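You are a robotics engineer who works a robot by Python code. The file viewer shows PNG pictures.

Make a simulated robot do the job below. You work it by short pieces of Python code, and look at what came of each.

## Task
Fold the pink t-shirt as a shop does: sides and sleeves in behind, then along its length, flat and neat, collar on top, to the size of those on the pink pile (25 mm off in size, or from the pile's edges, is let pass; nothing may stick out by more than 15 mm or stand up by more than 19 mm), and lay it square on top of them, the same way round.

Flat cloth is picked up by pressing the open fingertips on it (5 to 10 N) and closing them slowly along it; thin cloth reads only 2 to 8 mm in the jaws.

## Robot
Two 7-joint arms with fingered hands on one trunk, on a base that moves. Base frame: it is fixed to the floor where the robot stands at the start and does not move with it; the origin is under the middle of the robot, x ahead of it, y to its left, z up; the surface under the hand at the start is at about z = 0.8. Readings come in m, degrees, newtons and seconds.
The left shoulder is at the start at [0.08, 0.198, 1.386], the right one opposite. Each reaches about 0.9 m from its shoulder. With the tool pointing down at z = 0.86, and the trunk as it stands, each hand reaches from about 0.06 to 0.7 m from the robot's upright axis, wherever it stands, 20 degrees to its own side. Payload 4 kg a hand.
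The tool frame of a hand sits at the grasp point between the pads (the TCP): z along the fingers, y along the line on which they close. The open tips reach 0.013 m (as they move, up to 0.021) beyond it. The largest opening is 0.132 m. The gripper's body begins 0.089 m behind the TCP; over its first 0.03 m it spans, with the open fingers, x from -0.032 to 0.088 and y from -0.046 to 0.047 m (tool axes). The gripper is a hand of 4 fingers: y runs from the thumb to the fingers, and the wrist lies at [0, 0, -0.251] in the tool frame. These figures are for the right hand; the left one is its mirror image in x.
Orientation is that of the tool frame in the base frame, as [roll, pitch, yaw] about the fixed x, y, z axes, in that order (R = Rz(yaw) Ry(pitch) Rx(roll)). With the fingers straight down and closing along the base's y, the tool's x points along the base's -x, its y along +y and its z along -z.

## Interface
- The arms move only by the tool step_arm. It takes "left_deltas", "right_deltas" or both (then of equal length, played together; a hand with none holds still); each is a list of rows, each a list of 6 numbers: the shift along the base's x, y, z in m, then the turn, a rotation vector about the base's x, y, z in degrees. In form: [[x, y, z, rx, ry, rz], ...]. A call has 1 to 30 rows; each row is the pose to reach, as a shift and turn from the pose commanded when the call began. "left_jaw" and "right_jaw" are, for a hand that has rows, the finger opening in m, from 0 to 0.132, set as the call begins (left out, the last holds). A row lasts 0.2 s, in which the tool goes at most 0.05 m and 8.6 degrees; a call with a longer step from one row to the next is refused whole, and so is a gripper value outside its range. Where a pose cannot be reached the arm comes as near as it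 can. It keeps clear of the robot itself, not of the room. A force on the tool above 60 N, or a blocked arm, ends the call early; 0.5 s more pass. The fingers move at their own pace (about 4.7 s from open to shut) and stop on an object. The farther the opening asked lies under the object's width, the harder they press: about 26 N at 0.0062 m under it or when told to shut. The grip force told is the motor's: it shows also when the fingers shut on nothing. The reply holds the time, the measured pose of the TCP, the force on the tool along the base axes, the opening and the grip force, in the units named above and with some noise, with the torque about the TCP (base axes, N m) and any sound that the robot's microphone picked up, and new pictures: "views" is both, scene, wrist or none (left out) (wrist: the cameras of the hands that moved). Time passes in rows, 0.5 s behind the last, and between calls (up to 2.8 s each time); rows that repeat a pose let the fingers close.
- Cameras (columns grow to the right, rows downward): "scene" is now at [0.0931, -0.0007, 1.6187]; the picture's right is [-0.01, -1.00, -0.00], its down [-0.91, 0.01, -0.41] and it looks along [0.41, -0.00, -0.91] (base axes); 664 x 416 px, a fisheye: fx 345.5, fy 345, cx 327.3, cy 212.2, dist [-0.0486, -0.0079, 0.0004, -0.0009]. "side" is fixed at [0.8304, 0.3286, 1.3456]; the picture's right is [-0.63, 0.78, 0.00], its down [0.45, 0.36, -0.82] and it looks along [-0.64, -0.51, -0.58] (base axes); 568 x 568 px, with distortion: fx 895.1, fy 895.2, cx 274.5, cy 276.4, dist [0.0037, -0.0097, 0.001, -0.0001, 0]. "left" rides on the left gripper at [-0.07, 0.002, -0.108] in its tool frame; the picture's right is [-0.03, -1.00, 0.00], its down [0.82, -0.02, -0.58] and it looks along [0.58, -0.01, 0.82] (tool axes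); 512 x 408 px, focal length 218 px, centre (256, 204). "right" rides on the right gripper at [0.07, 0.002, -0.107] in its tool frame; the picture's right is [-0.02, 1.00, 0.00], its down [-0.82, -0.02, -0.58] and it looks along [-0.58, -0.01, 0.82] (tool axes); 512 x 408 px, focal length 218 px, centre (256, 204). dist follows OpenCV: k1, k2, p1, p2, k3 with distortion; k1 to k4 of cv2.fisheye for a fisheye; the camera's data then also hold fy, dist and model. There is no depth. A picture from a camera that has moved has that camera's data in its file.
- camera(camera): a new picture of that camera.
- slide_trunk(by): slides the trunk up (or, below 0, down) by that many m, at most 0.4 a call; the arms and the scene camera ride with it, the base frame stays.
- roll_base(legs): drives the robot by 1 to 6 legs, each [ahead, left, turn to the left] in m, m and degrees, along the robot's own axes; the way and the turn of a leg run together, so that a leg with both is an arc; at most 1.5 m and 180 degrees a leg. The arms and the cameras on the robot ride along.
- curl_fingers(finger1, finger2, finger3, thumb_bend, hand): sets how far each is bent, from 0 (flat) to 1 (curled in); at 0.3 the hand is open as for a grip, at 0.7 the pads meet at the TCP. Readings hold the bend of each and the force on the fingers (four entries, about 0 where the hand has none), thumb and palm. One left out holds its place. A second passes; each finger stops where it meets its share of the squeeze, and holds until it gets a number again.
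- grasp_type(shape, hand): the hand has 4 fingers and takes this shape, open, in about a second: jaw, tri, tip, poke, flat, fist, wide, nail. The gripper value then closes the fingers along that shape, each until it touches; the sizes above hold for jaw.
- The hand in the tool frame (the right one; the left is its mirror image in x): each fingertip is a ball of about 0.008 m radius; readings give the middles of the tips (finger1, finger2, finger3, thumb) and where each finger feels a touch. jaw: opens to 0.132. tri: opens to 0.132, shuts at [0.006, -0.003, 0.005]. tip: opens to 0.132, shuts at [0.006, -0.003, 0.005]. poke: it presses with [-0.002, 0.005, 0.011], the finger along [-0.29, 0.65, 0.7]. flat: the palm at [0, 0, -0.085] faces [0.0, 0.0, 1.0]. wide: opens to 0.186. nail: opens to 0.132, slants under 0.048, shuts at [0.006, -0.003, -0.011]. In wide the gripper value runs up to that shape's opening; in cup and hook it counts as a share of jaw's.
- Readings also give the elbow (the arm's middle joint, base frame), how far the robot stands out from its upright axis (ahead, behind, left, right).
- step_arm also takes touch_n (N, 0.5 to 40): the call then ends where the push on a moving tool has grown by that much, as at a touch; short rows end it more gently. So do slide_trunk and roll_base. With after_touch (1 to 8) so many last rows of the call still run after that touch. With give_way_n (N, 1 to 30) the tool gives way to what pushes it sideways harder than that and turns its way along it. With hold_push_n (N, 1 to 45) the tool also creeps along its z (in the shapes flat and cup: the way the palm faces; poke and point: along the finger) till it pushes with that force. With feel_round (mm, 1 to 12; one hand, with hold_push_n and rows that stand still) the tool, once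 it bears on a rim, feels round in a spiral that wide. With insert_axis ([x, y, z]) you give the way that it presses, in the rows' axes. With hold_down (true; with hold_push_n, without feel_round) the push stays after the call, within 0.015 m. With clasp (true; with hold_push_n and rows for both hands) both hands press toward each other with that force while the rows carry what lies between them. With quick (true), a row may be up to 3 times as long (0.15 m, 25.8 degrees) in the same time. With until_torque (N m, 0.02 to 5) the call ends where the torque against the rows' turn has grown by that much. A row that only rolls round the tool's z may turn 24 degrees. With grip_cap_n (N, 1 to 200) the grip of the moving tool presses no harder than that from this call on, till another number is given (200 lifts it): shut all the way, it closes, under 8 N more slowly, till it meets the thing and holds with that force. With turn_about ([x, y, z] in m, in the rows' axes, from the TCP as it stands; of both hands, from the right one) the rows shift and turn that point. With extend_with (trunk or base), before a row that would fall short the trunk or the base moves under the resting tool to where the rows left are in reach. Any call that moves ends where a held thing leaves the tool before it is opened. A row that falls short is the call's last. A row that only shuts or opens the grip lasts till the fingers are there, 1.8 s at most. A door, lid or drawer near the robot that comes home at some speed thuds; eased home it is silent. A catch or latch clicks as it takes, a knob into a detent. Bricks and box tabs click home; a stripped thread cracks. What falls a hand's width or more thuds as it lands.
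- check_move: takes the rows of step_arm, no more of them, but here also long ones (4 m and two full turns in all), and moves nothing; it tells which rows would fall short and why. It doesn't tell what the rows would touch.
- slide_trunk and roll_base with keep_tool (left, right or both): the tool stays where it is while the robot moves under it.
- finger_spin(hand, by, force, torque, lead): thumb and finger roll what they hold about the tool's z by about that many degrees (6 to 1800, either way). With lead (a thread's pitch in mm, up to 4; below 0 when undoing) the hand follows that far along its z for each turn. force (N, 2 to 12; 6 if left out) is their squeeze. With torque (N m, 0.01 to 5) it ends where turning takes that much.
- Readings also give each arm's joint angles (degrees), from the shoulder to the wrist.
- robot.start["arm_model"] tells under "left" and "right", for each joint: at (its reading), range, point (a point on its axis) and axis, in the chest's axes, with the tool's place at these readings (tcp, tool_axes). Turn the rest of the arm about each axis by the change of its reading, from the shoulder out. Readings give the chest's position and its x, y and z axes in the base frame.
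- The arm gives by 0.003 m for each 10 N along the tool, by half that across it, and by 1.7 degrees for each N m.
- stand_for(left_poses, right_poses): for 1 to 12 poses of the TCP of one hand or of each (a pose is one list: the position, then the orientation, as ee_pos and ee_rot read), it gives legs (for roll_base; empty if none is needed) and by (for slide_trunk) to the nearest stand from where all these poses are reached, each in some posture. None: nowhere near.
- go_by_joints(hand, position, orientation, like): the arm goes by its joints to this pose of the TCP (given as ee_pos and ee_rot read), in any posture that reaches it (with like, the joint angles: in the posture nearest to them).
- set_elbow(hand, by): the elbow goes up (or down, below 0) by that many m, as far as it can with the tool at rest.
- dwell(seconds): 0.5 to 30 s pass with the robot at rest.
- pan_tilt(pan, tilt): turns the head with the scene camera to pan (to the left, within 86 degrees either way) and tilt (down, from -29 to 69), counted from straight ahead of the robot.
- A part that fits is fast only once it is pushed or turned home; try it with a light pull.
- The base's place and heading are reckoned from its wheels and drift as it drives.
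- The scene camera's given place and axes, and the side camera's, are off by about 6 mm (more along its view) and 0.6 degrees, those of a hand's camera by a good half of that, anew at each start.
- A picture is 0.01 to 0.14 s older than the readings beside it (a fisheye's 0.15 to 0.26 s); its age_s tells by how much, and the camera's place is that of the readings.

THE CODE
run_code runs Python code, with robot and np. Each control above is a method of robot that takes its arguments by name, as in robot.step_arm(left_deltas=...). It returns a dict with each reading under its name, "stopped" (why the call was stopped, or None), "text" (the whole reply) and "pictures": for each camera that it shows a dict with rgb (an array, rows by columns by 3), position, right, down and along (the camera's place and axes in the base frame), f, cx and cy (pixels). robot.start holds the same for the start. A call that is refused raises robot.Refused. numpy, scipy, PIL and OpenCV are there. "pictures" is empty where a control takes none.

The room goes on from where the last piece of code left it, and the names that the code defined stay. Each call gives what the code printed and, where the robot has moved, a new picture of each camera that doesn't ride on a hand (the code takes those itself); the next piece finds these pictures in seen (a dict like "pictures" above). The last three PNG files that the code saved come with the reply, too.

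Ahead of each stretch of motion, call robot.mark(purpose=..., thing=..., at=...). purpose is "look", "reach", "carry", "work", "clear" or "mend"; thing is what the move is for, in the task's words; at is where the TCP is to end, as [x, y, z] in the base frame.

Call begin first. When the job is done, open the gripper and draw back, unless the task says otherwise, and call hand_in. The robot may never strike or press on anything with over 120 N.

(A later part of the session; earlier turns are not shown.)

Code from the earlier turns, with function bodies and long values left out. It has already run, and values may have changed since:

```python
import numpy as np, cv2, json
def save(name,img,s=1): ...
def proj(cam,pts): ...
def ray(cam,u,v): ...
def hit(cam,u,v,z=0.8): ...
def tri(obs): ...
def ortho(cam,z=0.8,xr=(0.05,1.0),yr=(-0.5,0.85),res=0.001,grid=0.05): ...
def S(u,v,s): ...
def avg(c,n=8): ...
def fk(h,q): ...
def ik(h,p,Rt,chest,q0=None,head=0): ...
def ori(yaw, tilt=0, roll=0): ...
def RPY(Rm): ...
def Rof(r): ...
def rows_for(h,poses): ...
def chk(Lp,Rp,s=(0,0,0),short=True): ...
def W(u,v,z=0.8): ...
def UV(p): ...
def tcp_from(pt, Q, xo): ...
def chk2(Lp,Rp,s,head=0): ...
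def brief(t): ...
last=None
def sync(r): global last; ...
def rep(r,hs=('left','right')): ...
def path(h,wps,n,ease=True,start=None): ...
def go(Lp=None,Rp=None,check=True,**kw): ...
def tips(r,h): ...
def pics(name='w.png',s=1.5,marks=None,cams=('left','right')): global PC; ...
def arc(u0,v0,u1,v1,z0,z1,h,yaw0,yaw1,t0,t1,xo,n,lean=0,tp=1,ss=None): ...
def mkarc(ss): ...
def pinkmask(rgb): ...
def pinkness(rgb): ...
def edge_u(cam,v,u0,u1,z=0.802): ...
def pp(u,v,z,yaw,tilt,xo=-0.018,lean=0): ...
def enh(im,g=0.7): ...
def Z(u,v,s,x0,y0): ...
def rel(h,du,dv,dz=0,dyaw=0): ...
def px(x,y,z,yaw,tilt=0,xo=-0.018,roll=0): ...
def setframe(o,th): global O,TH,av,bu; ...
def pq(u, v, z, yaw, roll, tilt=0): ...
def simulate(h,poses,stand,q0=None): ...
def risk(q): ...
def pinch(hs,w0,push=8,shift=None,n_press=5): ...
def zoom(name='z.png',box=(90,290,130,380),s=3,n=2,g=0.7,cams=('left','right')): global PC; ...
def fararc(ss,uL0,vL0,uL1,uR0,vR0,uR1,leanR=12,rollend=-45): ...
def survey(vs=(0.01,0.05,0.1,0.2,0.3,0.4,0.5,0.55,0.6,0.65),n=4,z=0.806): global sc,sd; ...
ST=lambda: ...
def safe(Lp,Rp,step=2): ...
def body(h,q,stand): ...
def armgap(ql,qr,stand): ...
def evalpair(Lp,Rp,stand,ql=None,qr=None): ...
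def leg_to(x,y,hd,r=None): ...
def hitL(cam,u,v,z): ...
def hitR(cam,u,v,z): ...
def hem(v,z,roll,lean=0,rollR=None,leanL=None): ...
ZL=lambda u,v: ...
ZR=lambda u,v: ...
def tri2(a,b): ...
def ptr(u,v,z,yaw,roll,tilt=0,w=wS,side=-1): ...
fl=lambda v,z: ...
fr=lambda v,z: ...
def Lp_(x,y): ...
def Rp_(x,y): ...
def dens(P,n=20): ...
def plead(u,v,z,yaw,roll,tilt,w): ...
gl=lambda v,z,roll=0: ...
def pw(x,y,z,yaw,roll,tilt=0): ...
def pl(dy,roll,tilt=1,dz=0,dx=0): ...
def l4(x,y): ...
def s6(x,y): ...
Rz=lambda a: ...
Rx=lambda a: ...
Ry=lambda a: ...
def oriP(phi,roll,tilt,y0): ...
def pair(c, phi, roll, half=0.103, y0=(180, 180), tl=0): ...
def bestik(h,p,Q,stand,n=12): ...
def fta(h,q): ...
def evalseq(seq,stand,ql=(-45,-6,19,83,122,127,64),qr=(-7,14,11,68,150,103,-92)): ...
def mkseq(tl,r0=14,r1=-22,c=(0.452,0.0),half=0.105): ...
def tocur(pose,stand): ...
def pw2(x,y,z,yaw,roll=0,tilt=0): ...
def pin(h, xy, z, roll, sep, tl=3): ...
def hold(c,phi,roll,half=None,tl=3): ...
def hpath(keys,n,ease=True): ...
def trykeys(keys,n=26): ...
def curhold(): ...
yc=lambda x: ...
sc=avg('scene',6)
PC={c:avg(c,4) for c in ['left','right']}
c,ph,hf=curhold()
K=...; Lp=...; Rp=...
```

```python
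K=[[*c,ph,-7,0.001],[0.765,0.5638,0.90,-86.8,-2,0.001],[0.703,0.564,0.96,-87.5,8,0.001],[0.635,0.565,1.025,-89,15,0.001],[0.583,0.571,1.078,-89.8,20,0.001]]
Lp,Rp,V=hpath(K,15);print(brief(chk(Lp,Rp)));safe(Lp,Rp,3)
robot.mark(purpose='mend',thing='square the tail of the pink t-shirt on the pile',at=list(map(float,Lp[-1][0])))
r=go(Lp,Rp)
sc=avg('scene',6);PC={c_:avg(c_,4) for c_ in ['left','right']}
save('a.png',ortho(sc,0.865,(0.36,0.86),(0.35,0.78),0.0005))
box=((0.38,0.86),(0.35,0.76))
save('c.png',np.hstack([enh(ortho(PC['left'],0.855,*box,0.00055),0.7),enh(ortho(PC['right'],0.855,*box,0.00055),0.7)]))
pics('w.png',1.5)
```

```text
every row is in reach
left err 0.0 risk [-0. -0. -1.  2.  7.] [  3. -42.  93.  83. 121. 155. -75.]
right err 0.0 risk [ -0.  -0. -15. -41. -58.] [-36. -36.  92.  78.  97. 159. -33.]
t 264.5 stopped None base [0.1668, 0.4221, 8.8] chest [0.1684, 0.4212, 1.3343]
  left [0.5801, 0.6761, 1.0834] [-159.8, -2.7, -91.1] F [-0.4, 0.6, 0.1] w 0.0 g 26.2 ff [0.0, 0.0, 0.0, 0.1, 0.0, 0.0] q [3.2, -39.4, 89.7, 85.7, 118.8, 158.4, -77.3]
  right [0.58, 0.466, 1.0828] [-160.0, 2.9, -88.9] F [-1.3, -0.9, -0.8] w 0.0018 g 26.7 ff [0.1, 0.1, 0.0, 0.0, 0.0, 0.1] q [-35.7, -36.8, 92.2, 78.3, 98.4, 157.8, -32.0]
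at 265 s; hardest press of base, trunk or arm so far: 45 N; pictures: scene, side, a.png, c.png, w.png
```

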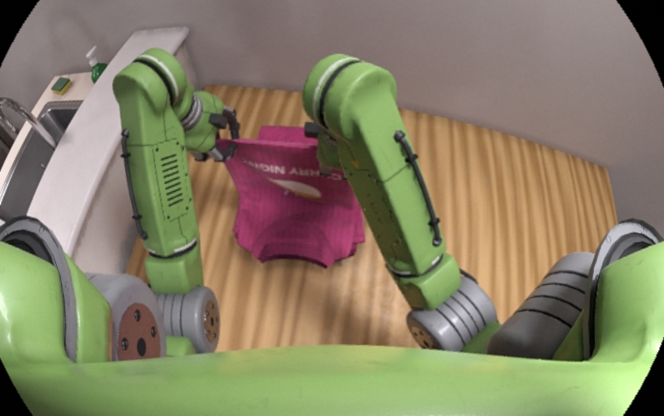

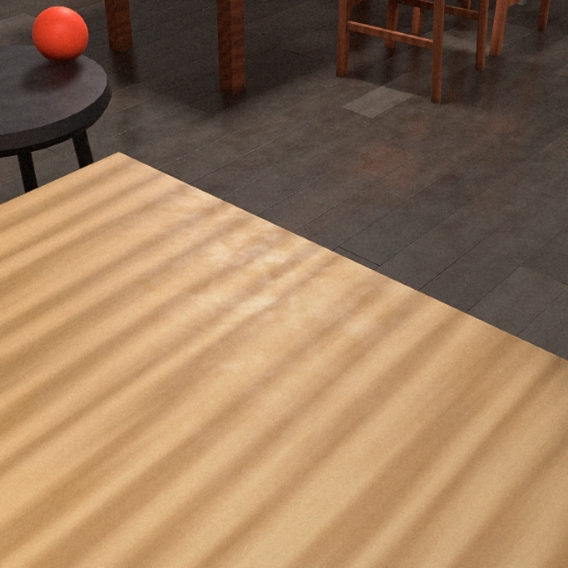

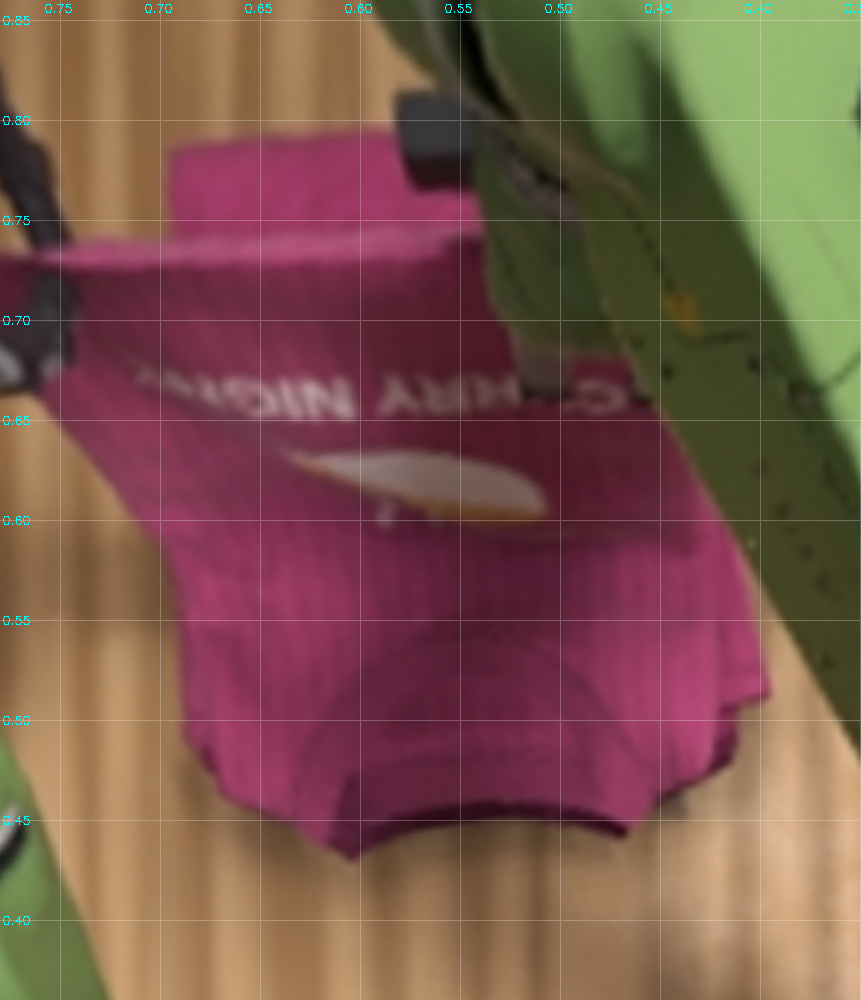

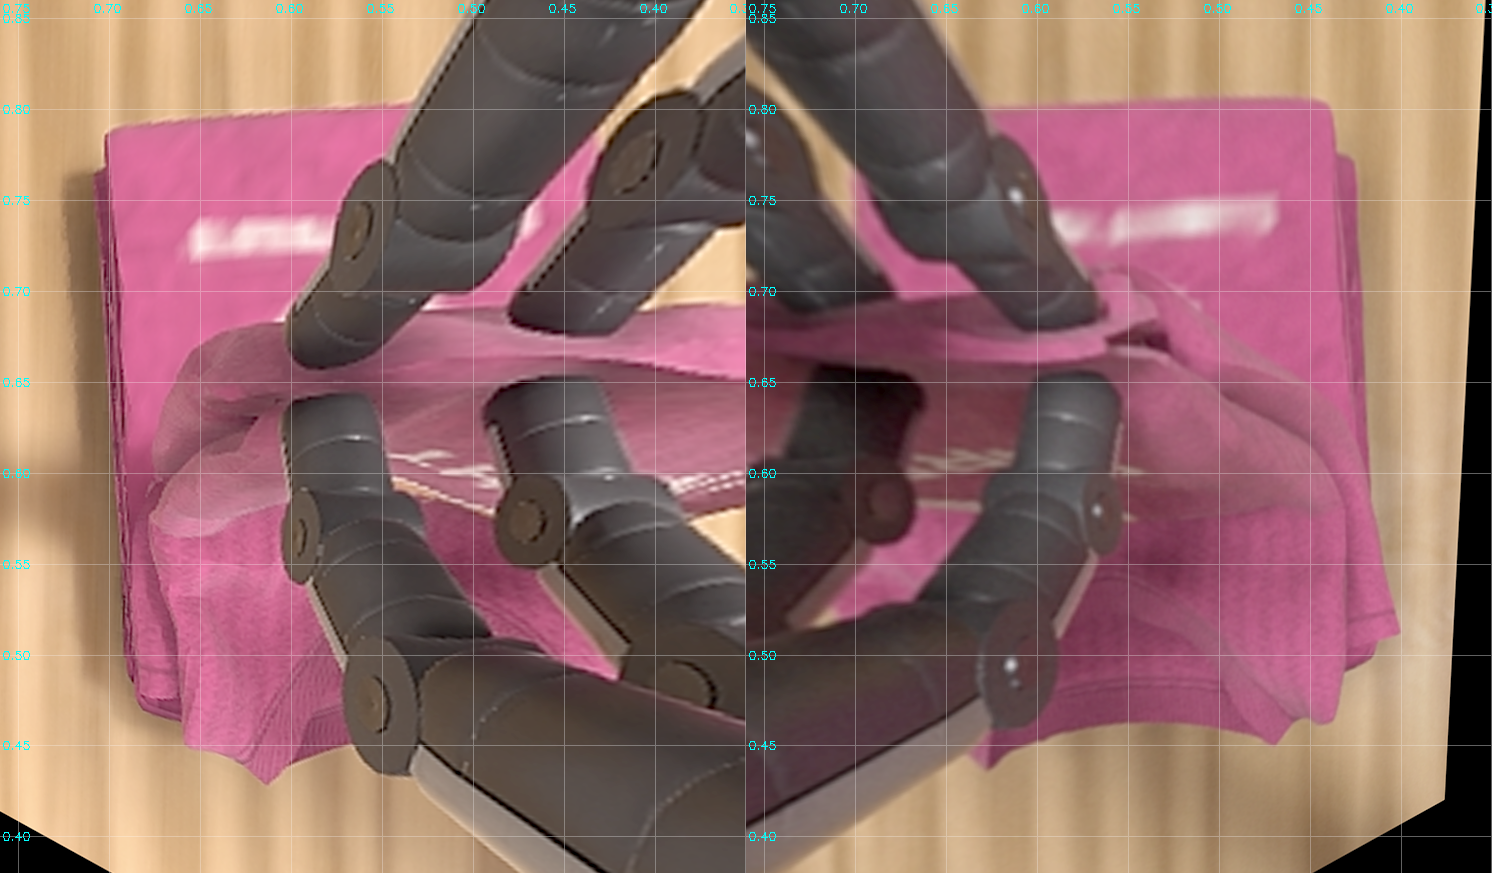

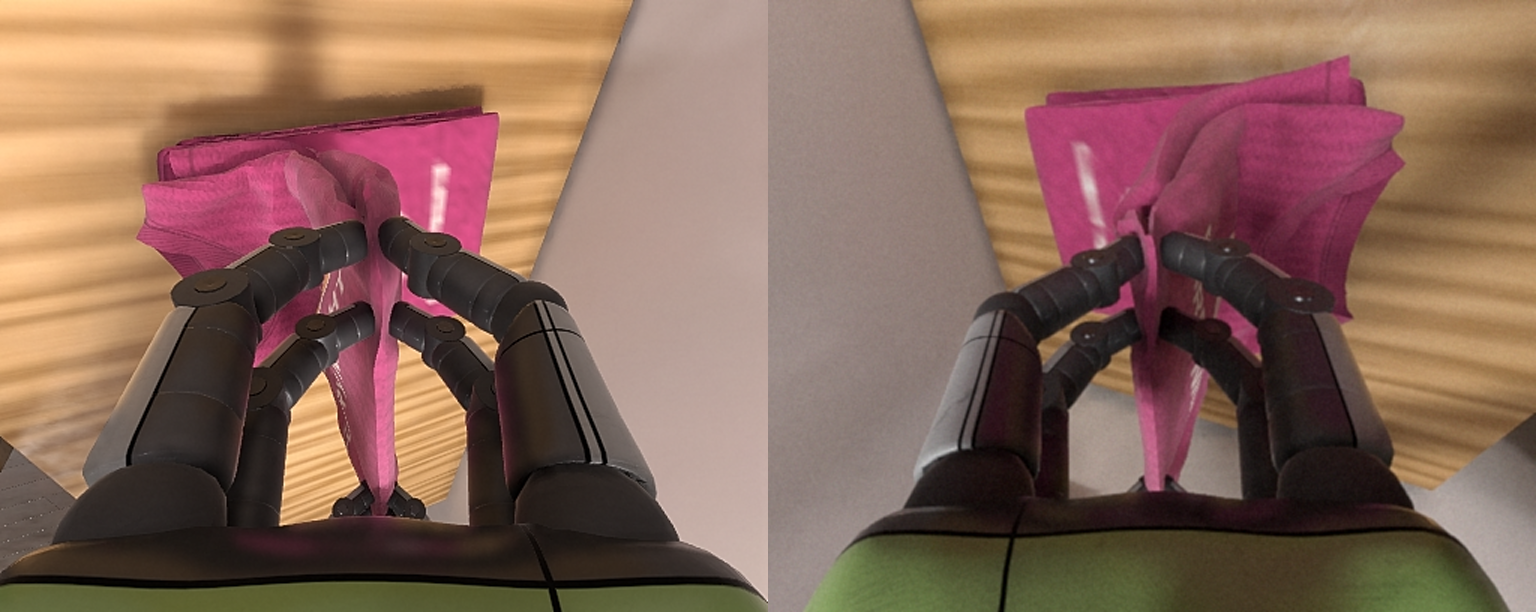

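```python
PC={c_:avg(c_,8) for c_ in ['left','right']}
save('a.png',enh(cv2.resize(PC['left']['rgb'][70:180,85:275],None,fx=8,fy=8,interpolation=cv2.INTER_CUBIC),0.7))
save('b.png',enh(cv2.resize(PC['right']['rgb'][25:150,250:440],None,fx=8,fy=8,interpolation=cv2.INTER_CUBIC),0.7))
sc=avg('scene',10)
save('c.png',enh(cv2.resize(sc['rgb'][170:280,220:380],None,fx=9,fy=9,interpolation=cv2.INTER_CUBIC),0.7))
print(PC['left']['position'],PC['right']['position'])
```

```text
[0.5422 0.751  1.1806] [0.5435 0.3915 1.1794]
at 265 s; hardest press of base, trunk or arm so far: 45 N; pictures: a.png, b.png, c.png
```

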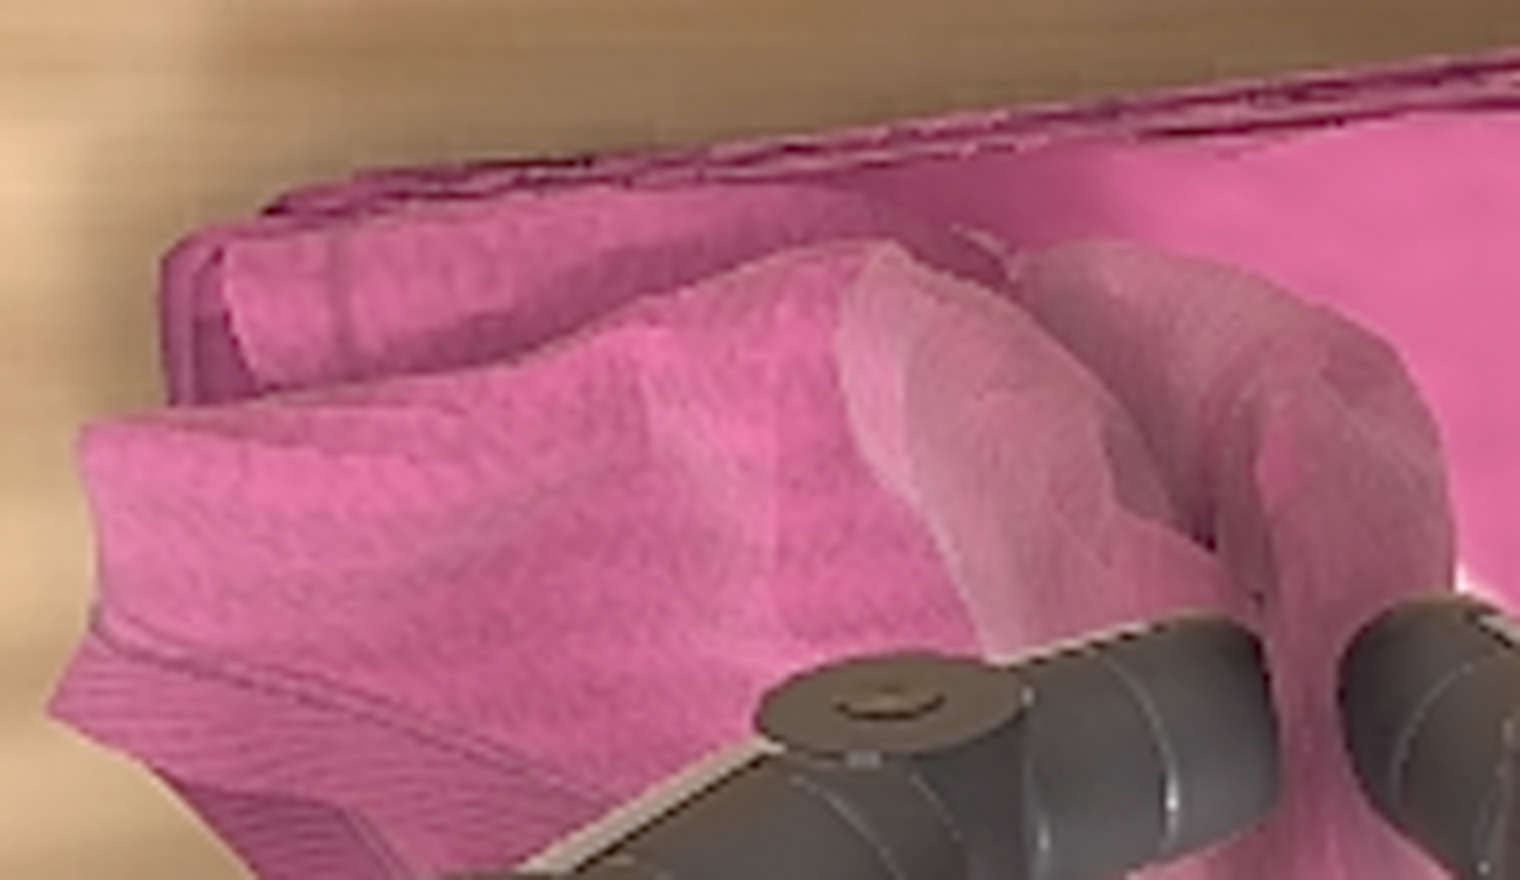

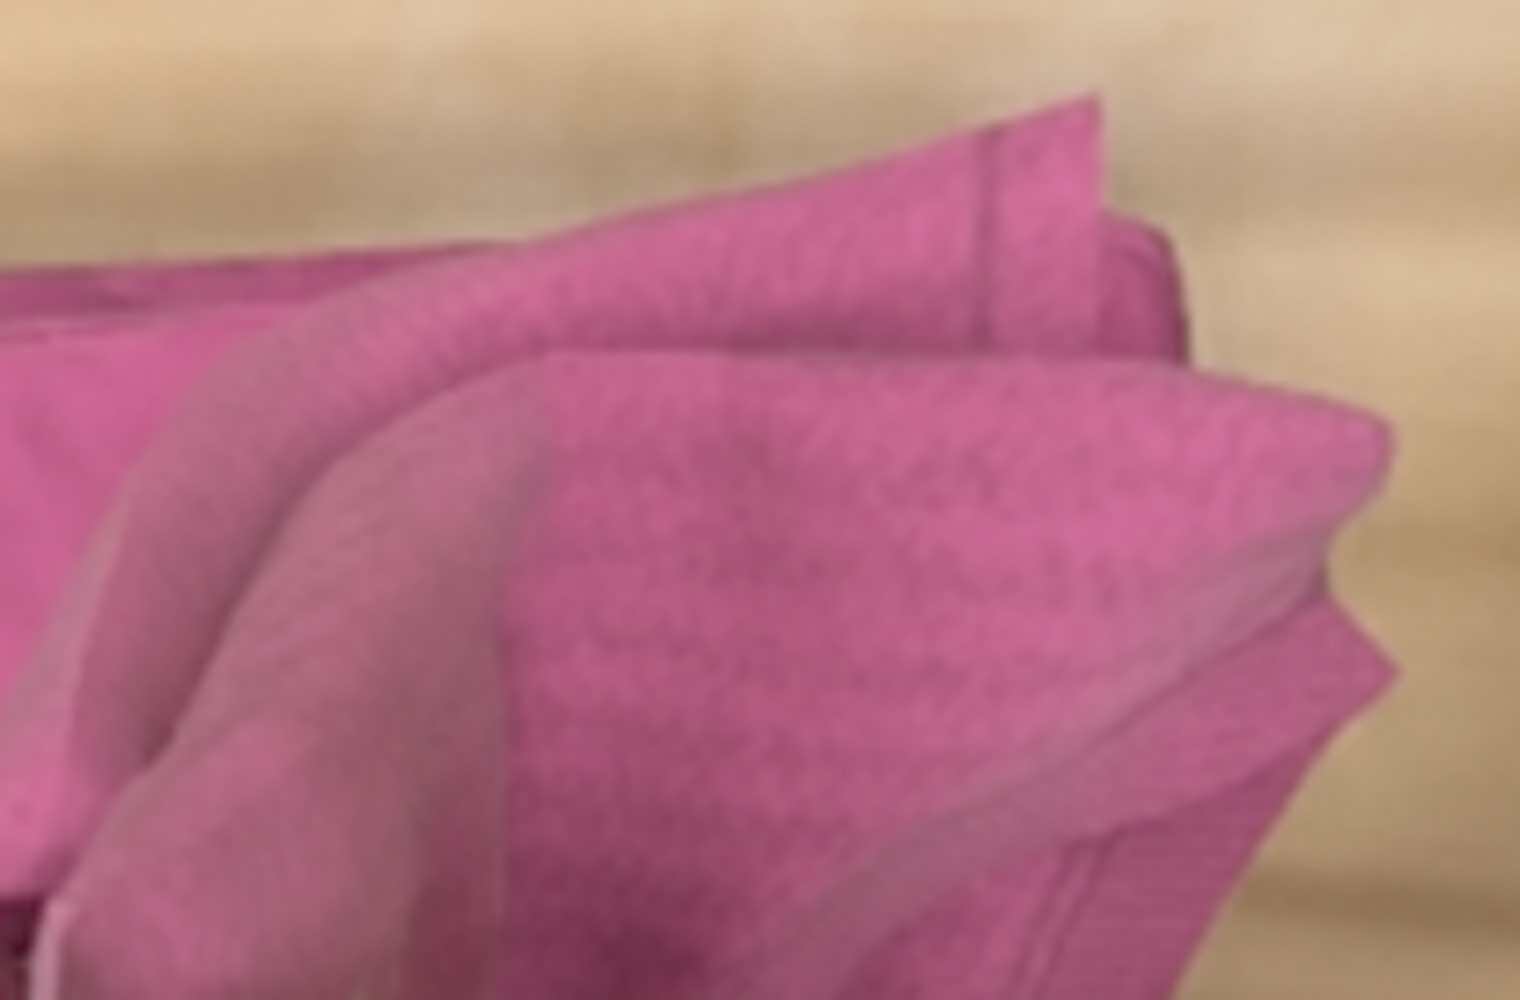

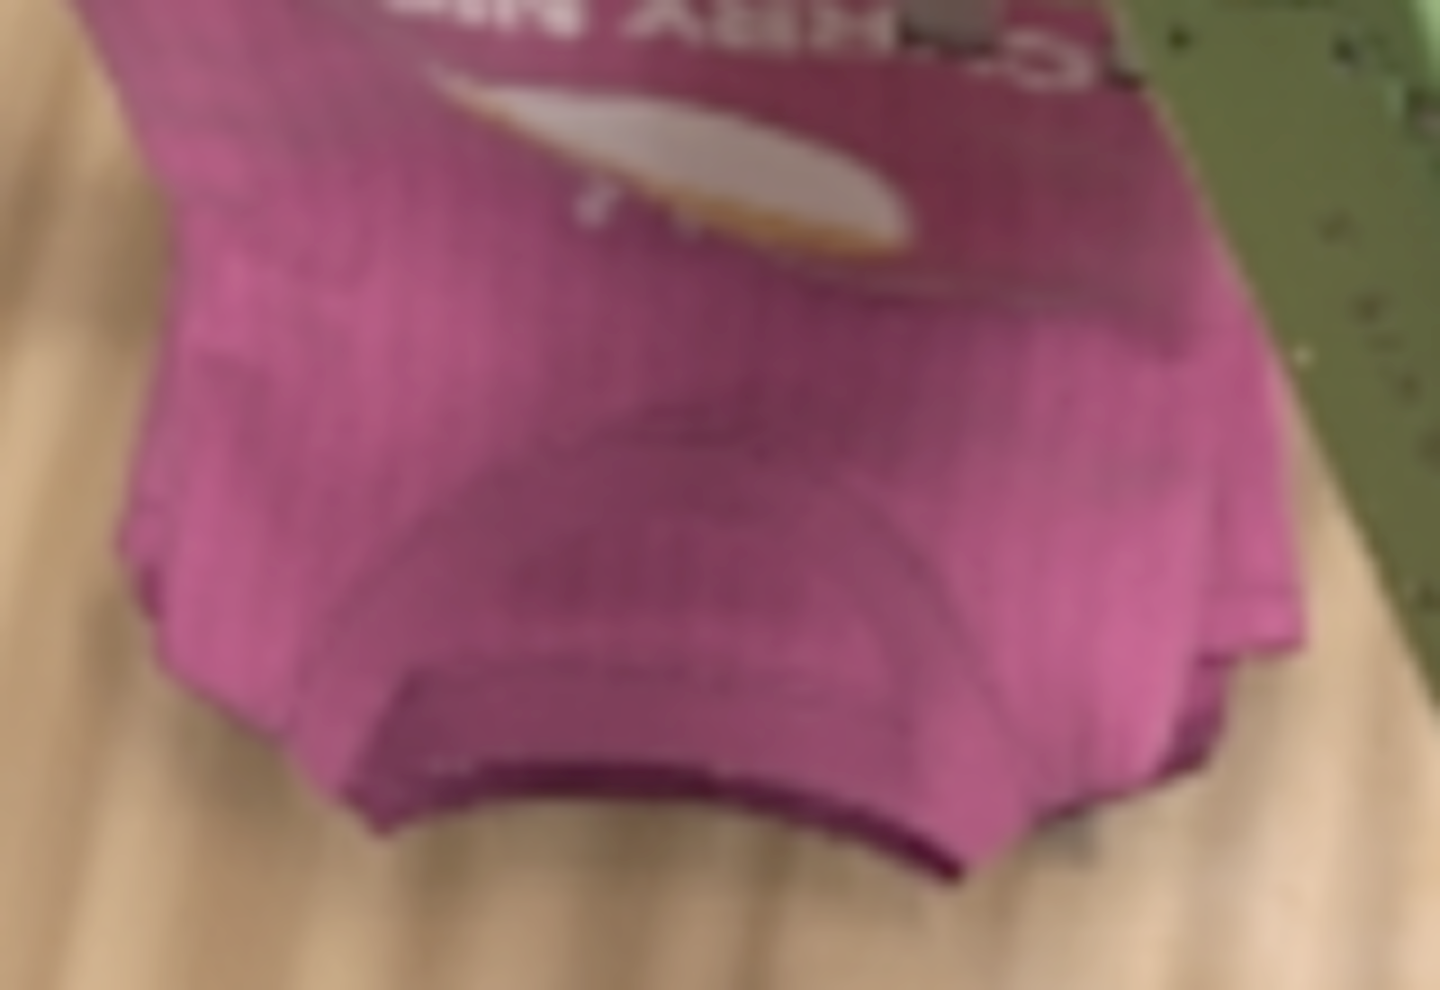

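```python
def l8(x,y): u,v=S(x,y,8); return (PC['left'],u+85,v+70)
def r8(x,y): u,v=S(x,y,8); return (PC['right'],u+250,v+25)
def s9(x,y): u,v=S(x,y,9); return (sc,u+220,v+170)
def T_(n,*o):
    p,e=tri(list(o));print(n,p.round(4),np.round(np.array(e)*1000,1))
T_('hem right',r8(1100,92),s9(1305,648))
T_('hem left',l8(222,245),s9(118,548))
T_('shoulder right',r8(1392,440),s9(1150,775))
T_('shoulder left',l8(80,430),s9(160,660))
T_('collar right',r8(1400,672),s9(968,872))
T_('collar left',l8(48,710),s9(342,800))
T_('collar seam right',r8(1325,595),s9(1030,818))
T_('collar seam left',l8(100,610),s9(282,742))
T_('pile shoulder right',r8(1165,235),s9(1212,755))
u,v=S(1350,318,1.5);T_('collar left by both hands',l8(48,710),(PC['right'],u-512,v))
save('a.png',np.hstack([enh(cv2.resize(PC['left']['rgb'][150:270,85:215],None,fx=6,fy=6,interpolation=cv2.INTER_CUBIC),0.7),enh(cv2.resize(PC['right']['rgb'][130:250,300:430],None,fx=6,fy=6,interpolation=cv2.INTER_CUBIC),0.7)]))
```

```text
hem right [0.5124 0.3972 0.8649] [2.6 2.6]
hem left [0.4845 0.6853 0.8754] [3. 3.]
shoulder right [0.4694 0.4311 0.8861] [3.9 3.9]
shoulder left [0.4582 0.6645 0.8801] [1.1 1.1]
collar right [0.4487 0.468  0.8525] [2. 2.]
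collar left [0.4346 0.6168 0.8661] [2.5 2.5]
collar seam right [0.4631 0.4563 0.8574] [2.8 2.8]
collar seam left [0.447  0.6335 0.8671] [1.2 1.2]
pile shoulder right [0.4945 0.4149 0.8275] [3. 3.]
collar left by both hands [0.4383 0.6198 0.8677] [4.7 4.7]
at 265 s; hardest press of base, trunk or arm so far: 45 N; pictures: a.png
```

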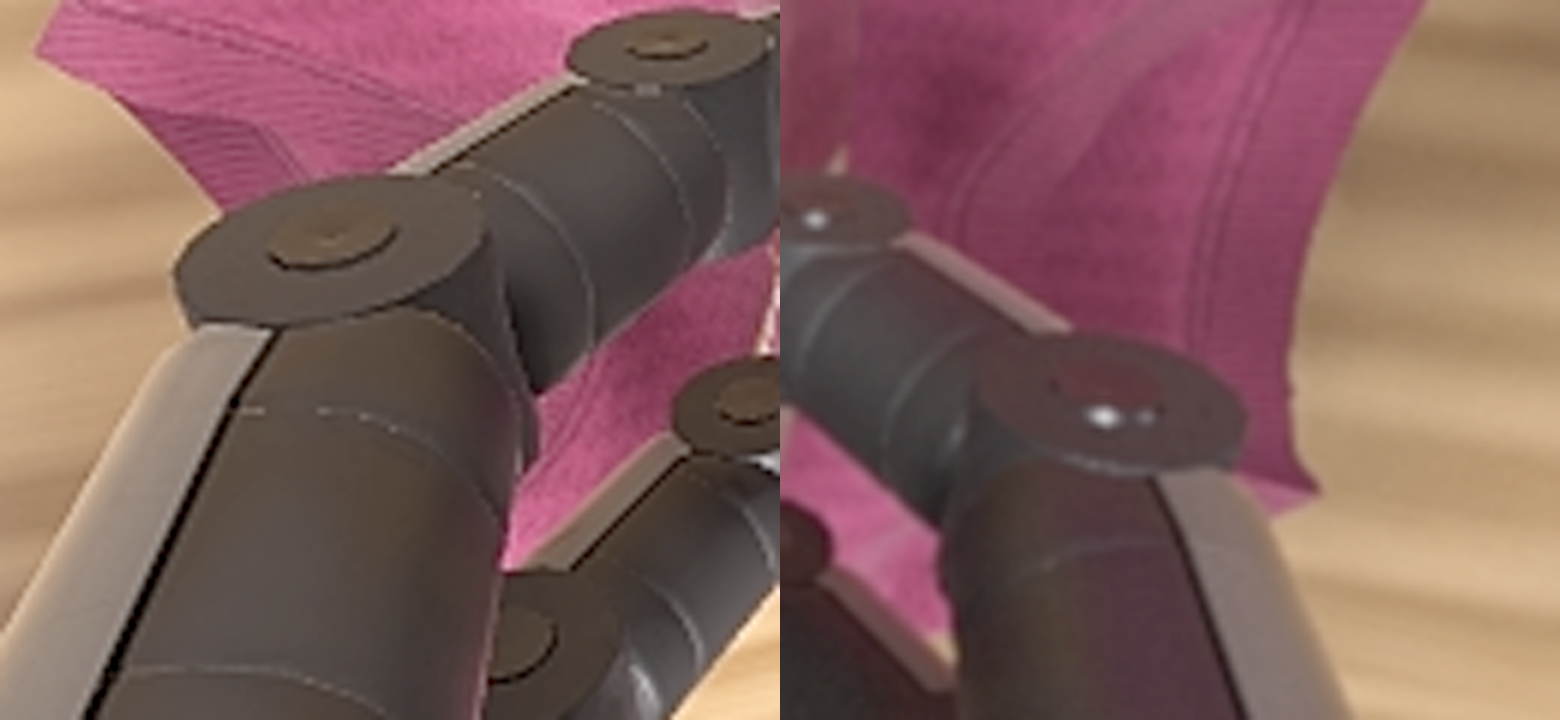

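```python
c,ph,hf=curhold()
K=[[*c,ph,20,0.001],[0.648,0.570,1.02,-89.3,15,0.001],[0.713,0.568,0.956,-88.5,7,0.001],[0.761,0.565,0.904,-87.8,-3,0.001],[0.778,0.5638,0.885,-87.5,-9,0.001]]
Lp,Rp,V=hpath(K,16);print(brief(chk(Lp,Rp)))
robot.mark(purpose='carry',thing='folded pink t-shirt onto the pink pile',at=list(map(float,Lp[-1][0])))
r=go(Lp,Rp)
sc=avg('scene',6);PC={c_:avg(c_,4) for c_ in ['left','right']}
save('a.png',ortho(sc,0.872,(0.38,0.86),(0.35,0.78),0.0005))
pics('w.png',1.5)
```

```text
every row is in reach
t 268.6 stopped None base [0.1668, 0.4221, 8.9] chest [0.1715, 0.4219, 1.3311]
  left [0.774, 0.6694, 0.8901] [171.2, -3.1, -87.2] F [-1.6, 1.2, 2.8] w 0.0 g 26.2 ff [0.0, 0.1, 0.1, 0.1, 0.0, 0.0] q [-3.7, 47.0, 19.2, 22.8, 141.2, 120.9, -44.0]
  right [0.7822, 0.459, 0.8898] [171.3, 3.0, -88.1] F [-2.6, 0.6, 0.1] w 0.002 g 25.6 ff [0.0, 0.1, 0.1, 0.0, 0.0, 0.0] q [-12.0, 38.7, 25.7, 28.7, 142.1, 124.6, -24.0]
at 269 s; hardest press of base, trunk or arm so far: 45 N; pictures: scene, side, a.png, w.png
```

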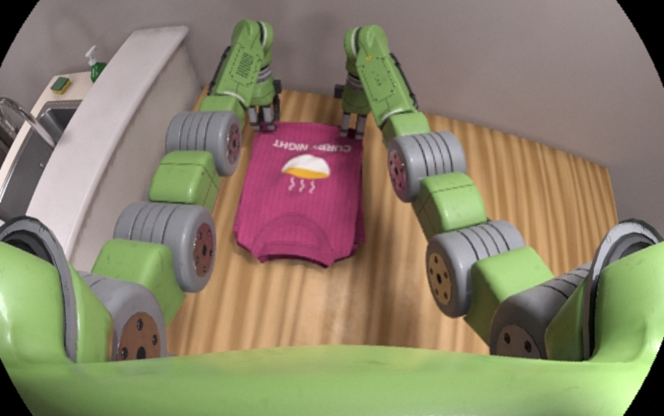

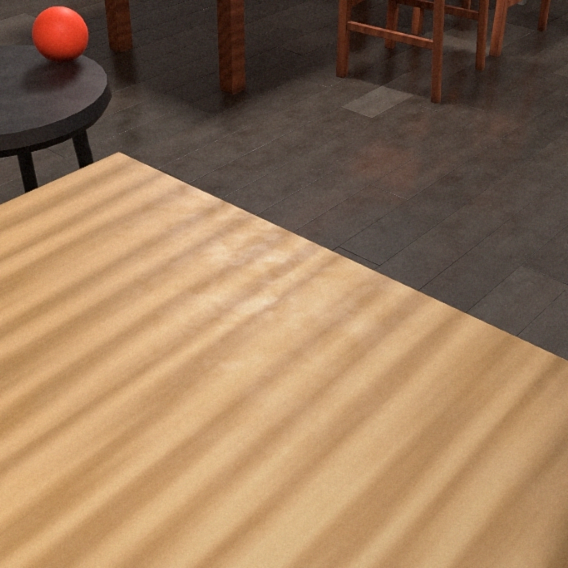

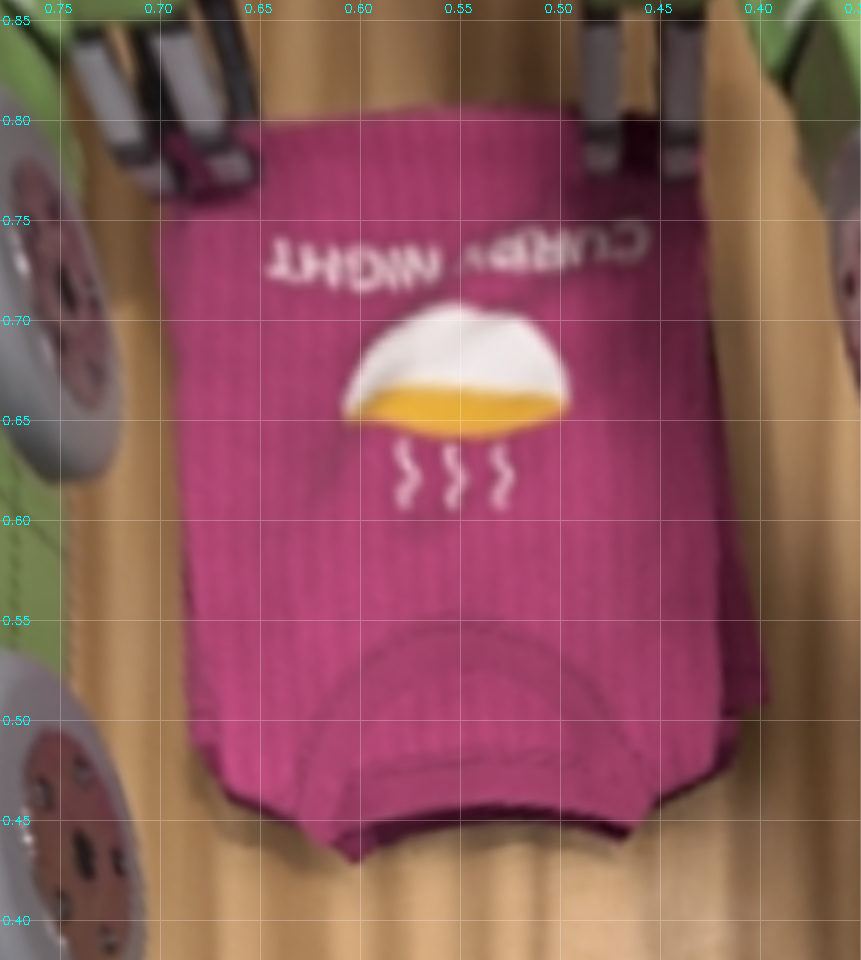

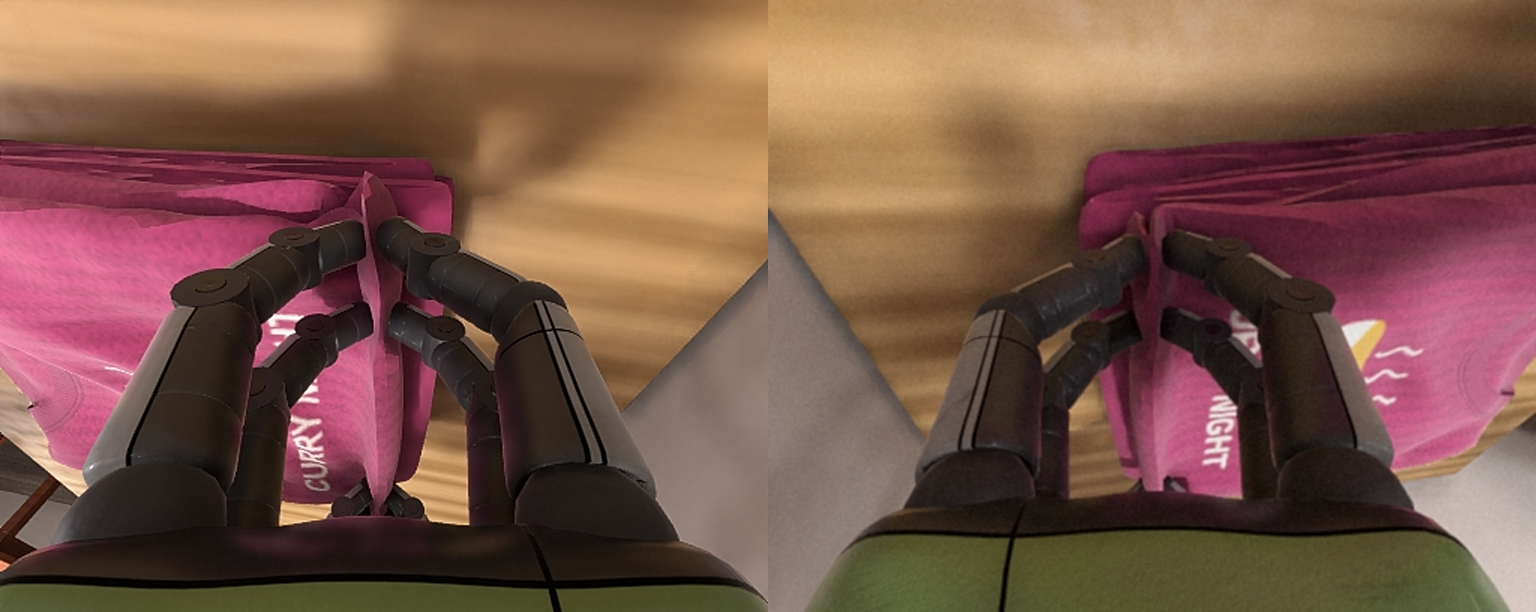

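```python
PH=-87.5
def nearp(h,p,roll,sep,tl=3):
    Q=oriP(PH,roll,-tl if h=='left' else tl,180)
    return (np.array(p,float)-Q@np.array([0,sep/2,0.005]),Q)
N0={}
for h in ['left','right']:
    t=tips(last,h);print(h,t.round(4).tolist());N0[h]=(t[0]+t[1])/2
fw=np.array([np.cos(np.radians(2.5)),np.sin(np.radians(2.5)),0]);up=np.array([0,0,1.])
seps=[0.022,0.028,0.034,0.040,0.046,0.051,0.052];rl=[-9,-8,-7,-6,-5,-4,-4];dz=[0.001,0.002,0.003,0.004,0.004,0.004,0.004]
P={h:[nearp(h,N0[h]+up*z,ro,s) for s,ro,z in zip(seps,rl,dz)] for h in N0}
print(np.array(rows_for('left',P['left'])).round(4))
robot.mark(purpose='clear',thing='folded pink t-shirt',at=list(map(float,P['left'][-1][0])))
r=go(P['left'],P['right'],left_jaw=0.036,right_jaw=0.036)
for h in ['left','right']: print(h,tips(r,h).round(4).tolist())
zoom('z.png',box=(90,350,140,370),s=3.3,n=3)
sc=avg('scene',6);save('a.png',ortho(sc,0.872,(0.38,0.86),(0.35,0.78),0.0005))
```

```text
left [[0.7621, 0.6868, 0.8855], [0.7669, 0.6506, 0.8864], [0.7828, 0.6518, 0.8837], [0.7785, 0.6898, 0.8831]]
right [[0.7724, 0.4417, 0.8858], [0.7737, 0.4769, 0.8873], [0.791, 0.4775, 0.8842], [0.7911, 0.4434, 0.8835]]
[[ 0.002   0.0005  0.0002  0.      0.      0.077 ]
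 [ 0.0049  0.0006  0.001   0.0429 -0.9991  0.077 ]
 [ 0.0078  0.0007  0.0019  0.0859 -1.9982  0.077 ]
 [ 0.0107  0.0008  0.0029  0.1288 -2.9972  0.077 ]
 [ 0.0136  0.001   0.0029  0.1718 -3.9963  0.077 ]
 [ 0.0161  0.0011  0.0032  0.2147 -4.9954  0.077 ]
 [ 0.0166  0.0011  0.0031  0.2147 -4.9954  0.077 ]]
t 271.9 stopped None base [0.1668, 0.4221, 8.8] chest [0.172, 0.4217, 1.3311]
  left [0.7896, 0.6707, 0.8934] [175.9, -3.0, -87.5] F [-0.9, 1.1, -0.8] w 0.037 g 0.0 ff [0.1, 0.0, 0.0, 0.0, 0.1, 0.0] q [-3.6, 44.1, 20.9, 27.0, 142.9, 118.2, -42.7]
  right [0.7981, 0.46, 0.8943] [175.9, 3.1, -87.9] F [-2.1, 0.9, -1.5] w 0.038 g 0.1 ff [0.0, 0.0, 0.0, 0.0, 0.1, 0.0] q [-12.2, 36.8, 26.5, 32.1, 142.5, 121.5, -22.3]
left [[0.7624, 0.687, 0.89], [0.7631, 0.6517, 0.891], [0.8163, 0.6538, 0.8871], [0.8147, 0.6904, 0.8849]]
right [[0.7723, 0.4413, 0.8897], [0.7706, 0.4763, 0.8921], [0.8231, 0.479, 0.8885], [0.8241, 0.4436, 0.8865]]
at 272 s; hardest press of base, trunk or arm so far: 45 N; pictures: scene, side, z.png, a.png
```

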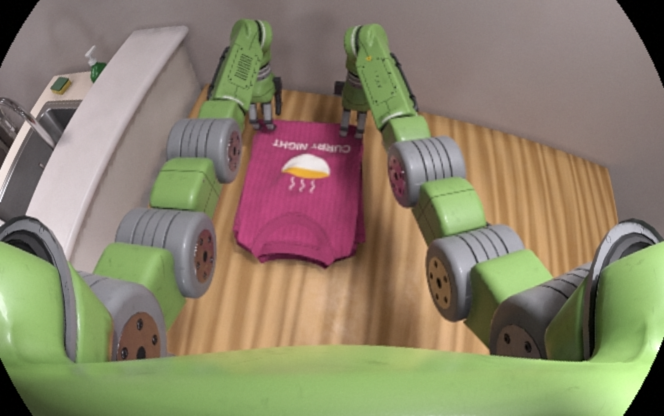

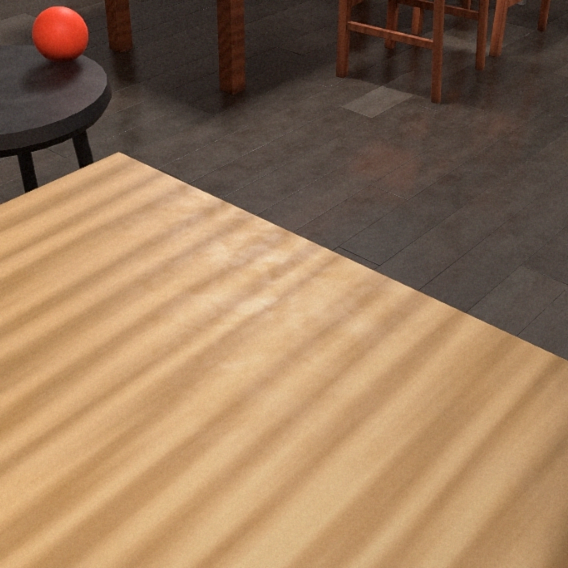

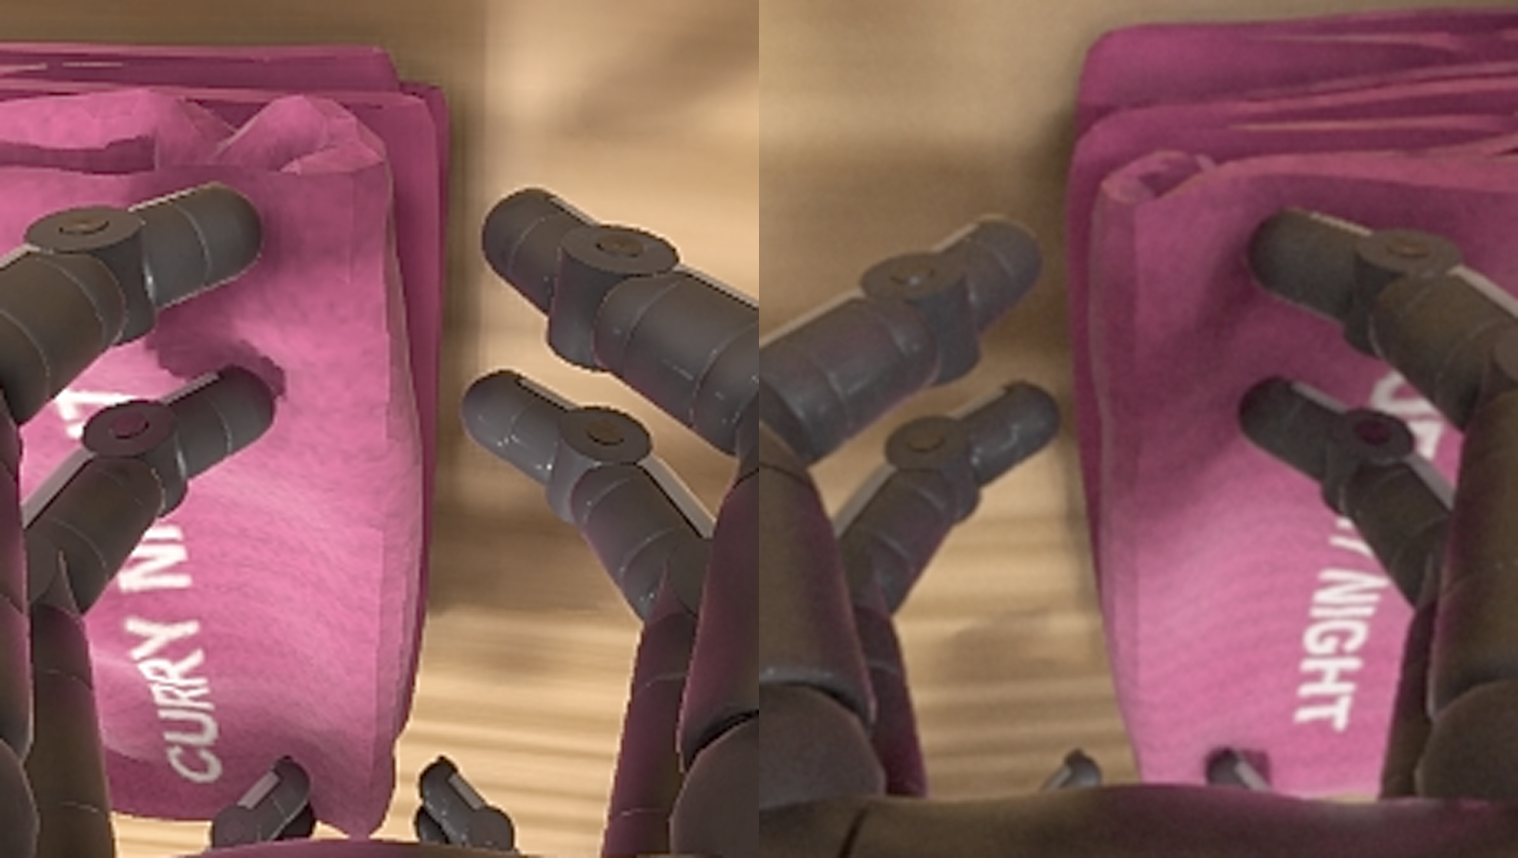

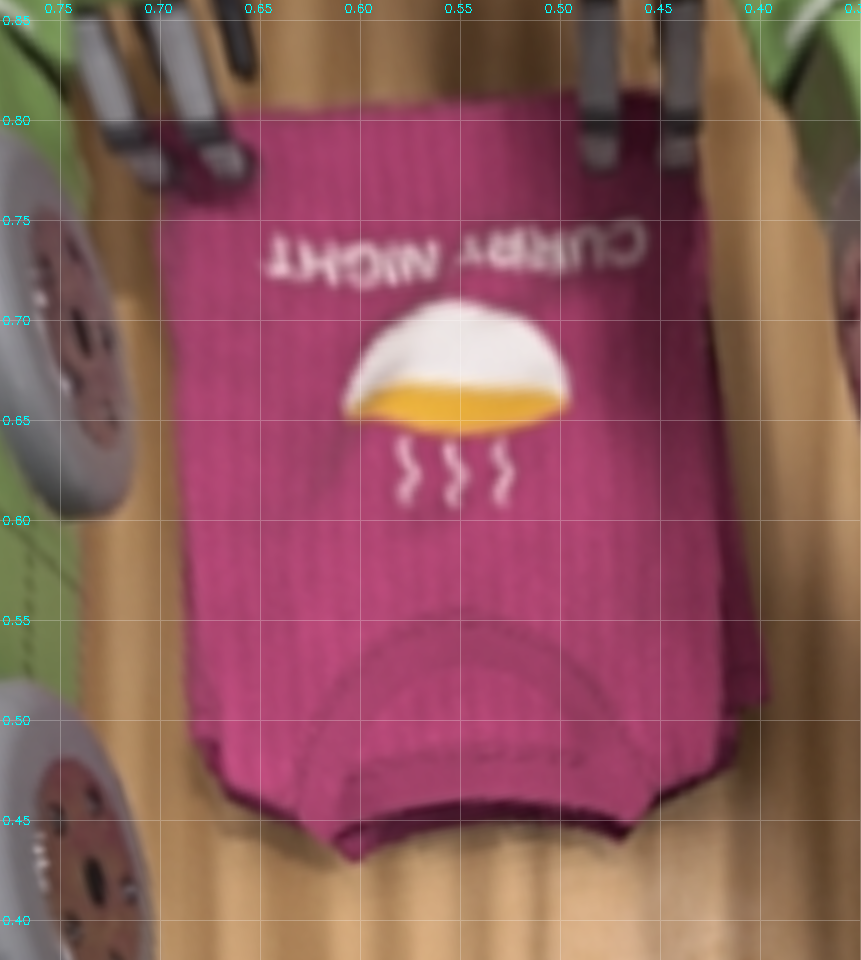

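```python
def lz(x,y): u,v=S(x,y,3.3); return (PC['left'],u+140,v+90)
def rz(x,y): u,v=S(x-759,y,3.3); return (PC['right'],u+140,v+90)
T_('right corner top',lz(372,832),rz(1122,200))
T_('C of curry',lz(198,780),(PC['right'],*[a+b for a,b in zip(S(1420-759,330,3.3),(140,90))]))
# plane sweep between the two hand cameras and the scene on the print
def sweep(camA,camB,xr,yr,zs,win=15,res=0.001):
    out=[]
    for z in zs:
        A=ortho(camA,z,xr,yr,res,0).astype(np.float32)[...,1];B=ortho(camB,z,xr,yr,res,0).astype(np.float32)[...,1]
        f=lambda I: cv2.GaussianBlur(I,(0,0),win/2.5)
        A=A-f(A);B=B-f(B);out.append(f(A*B)/np.sqrt(f(A*A)*f(B*B)+1))
    return np.array(out)
for z in [0.875,0.885,0.895]:
    print(z,[hit(sc,u,v,z).round(3).tolist() for u,v in [(300,122),(330,124)]])
save('a.png',np.vstack([np.hstack([ortho(cm,z,(0.68,0.83),(0.40,0.73),0.0007,0.05) for cm in (PC['left'],PC['right'],sc)]) for z in [0.875,0.885,0.895,0.905]]))
```

```text
right corner top [0.8007 0.4358 0.8881] [0.6 0.6]
C of curry [0.7386 0.466  0.8861] [4.1 4.1]
0.875 [[0.801, 0.593, 0.875], [0.806, 0.516, 0.875]]
0.885 [[0.793, 0.59, 0.885], [0.798, 0.515, 0.885]]
0.895 [[0.785, 0.588, 0.895], [0.79, 0.514, 0.895]]
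at 272 s; hardest press of base, trunk or arm so far: 45 N; pictures: a.png
```

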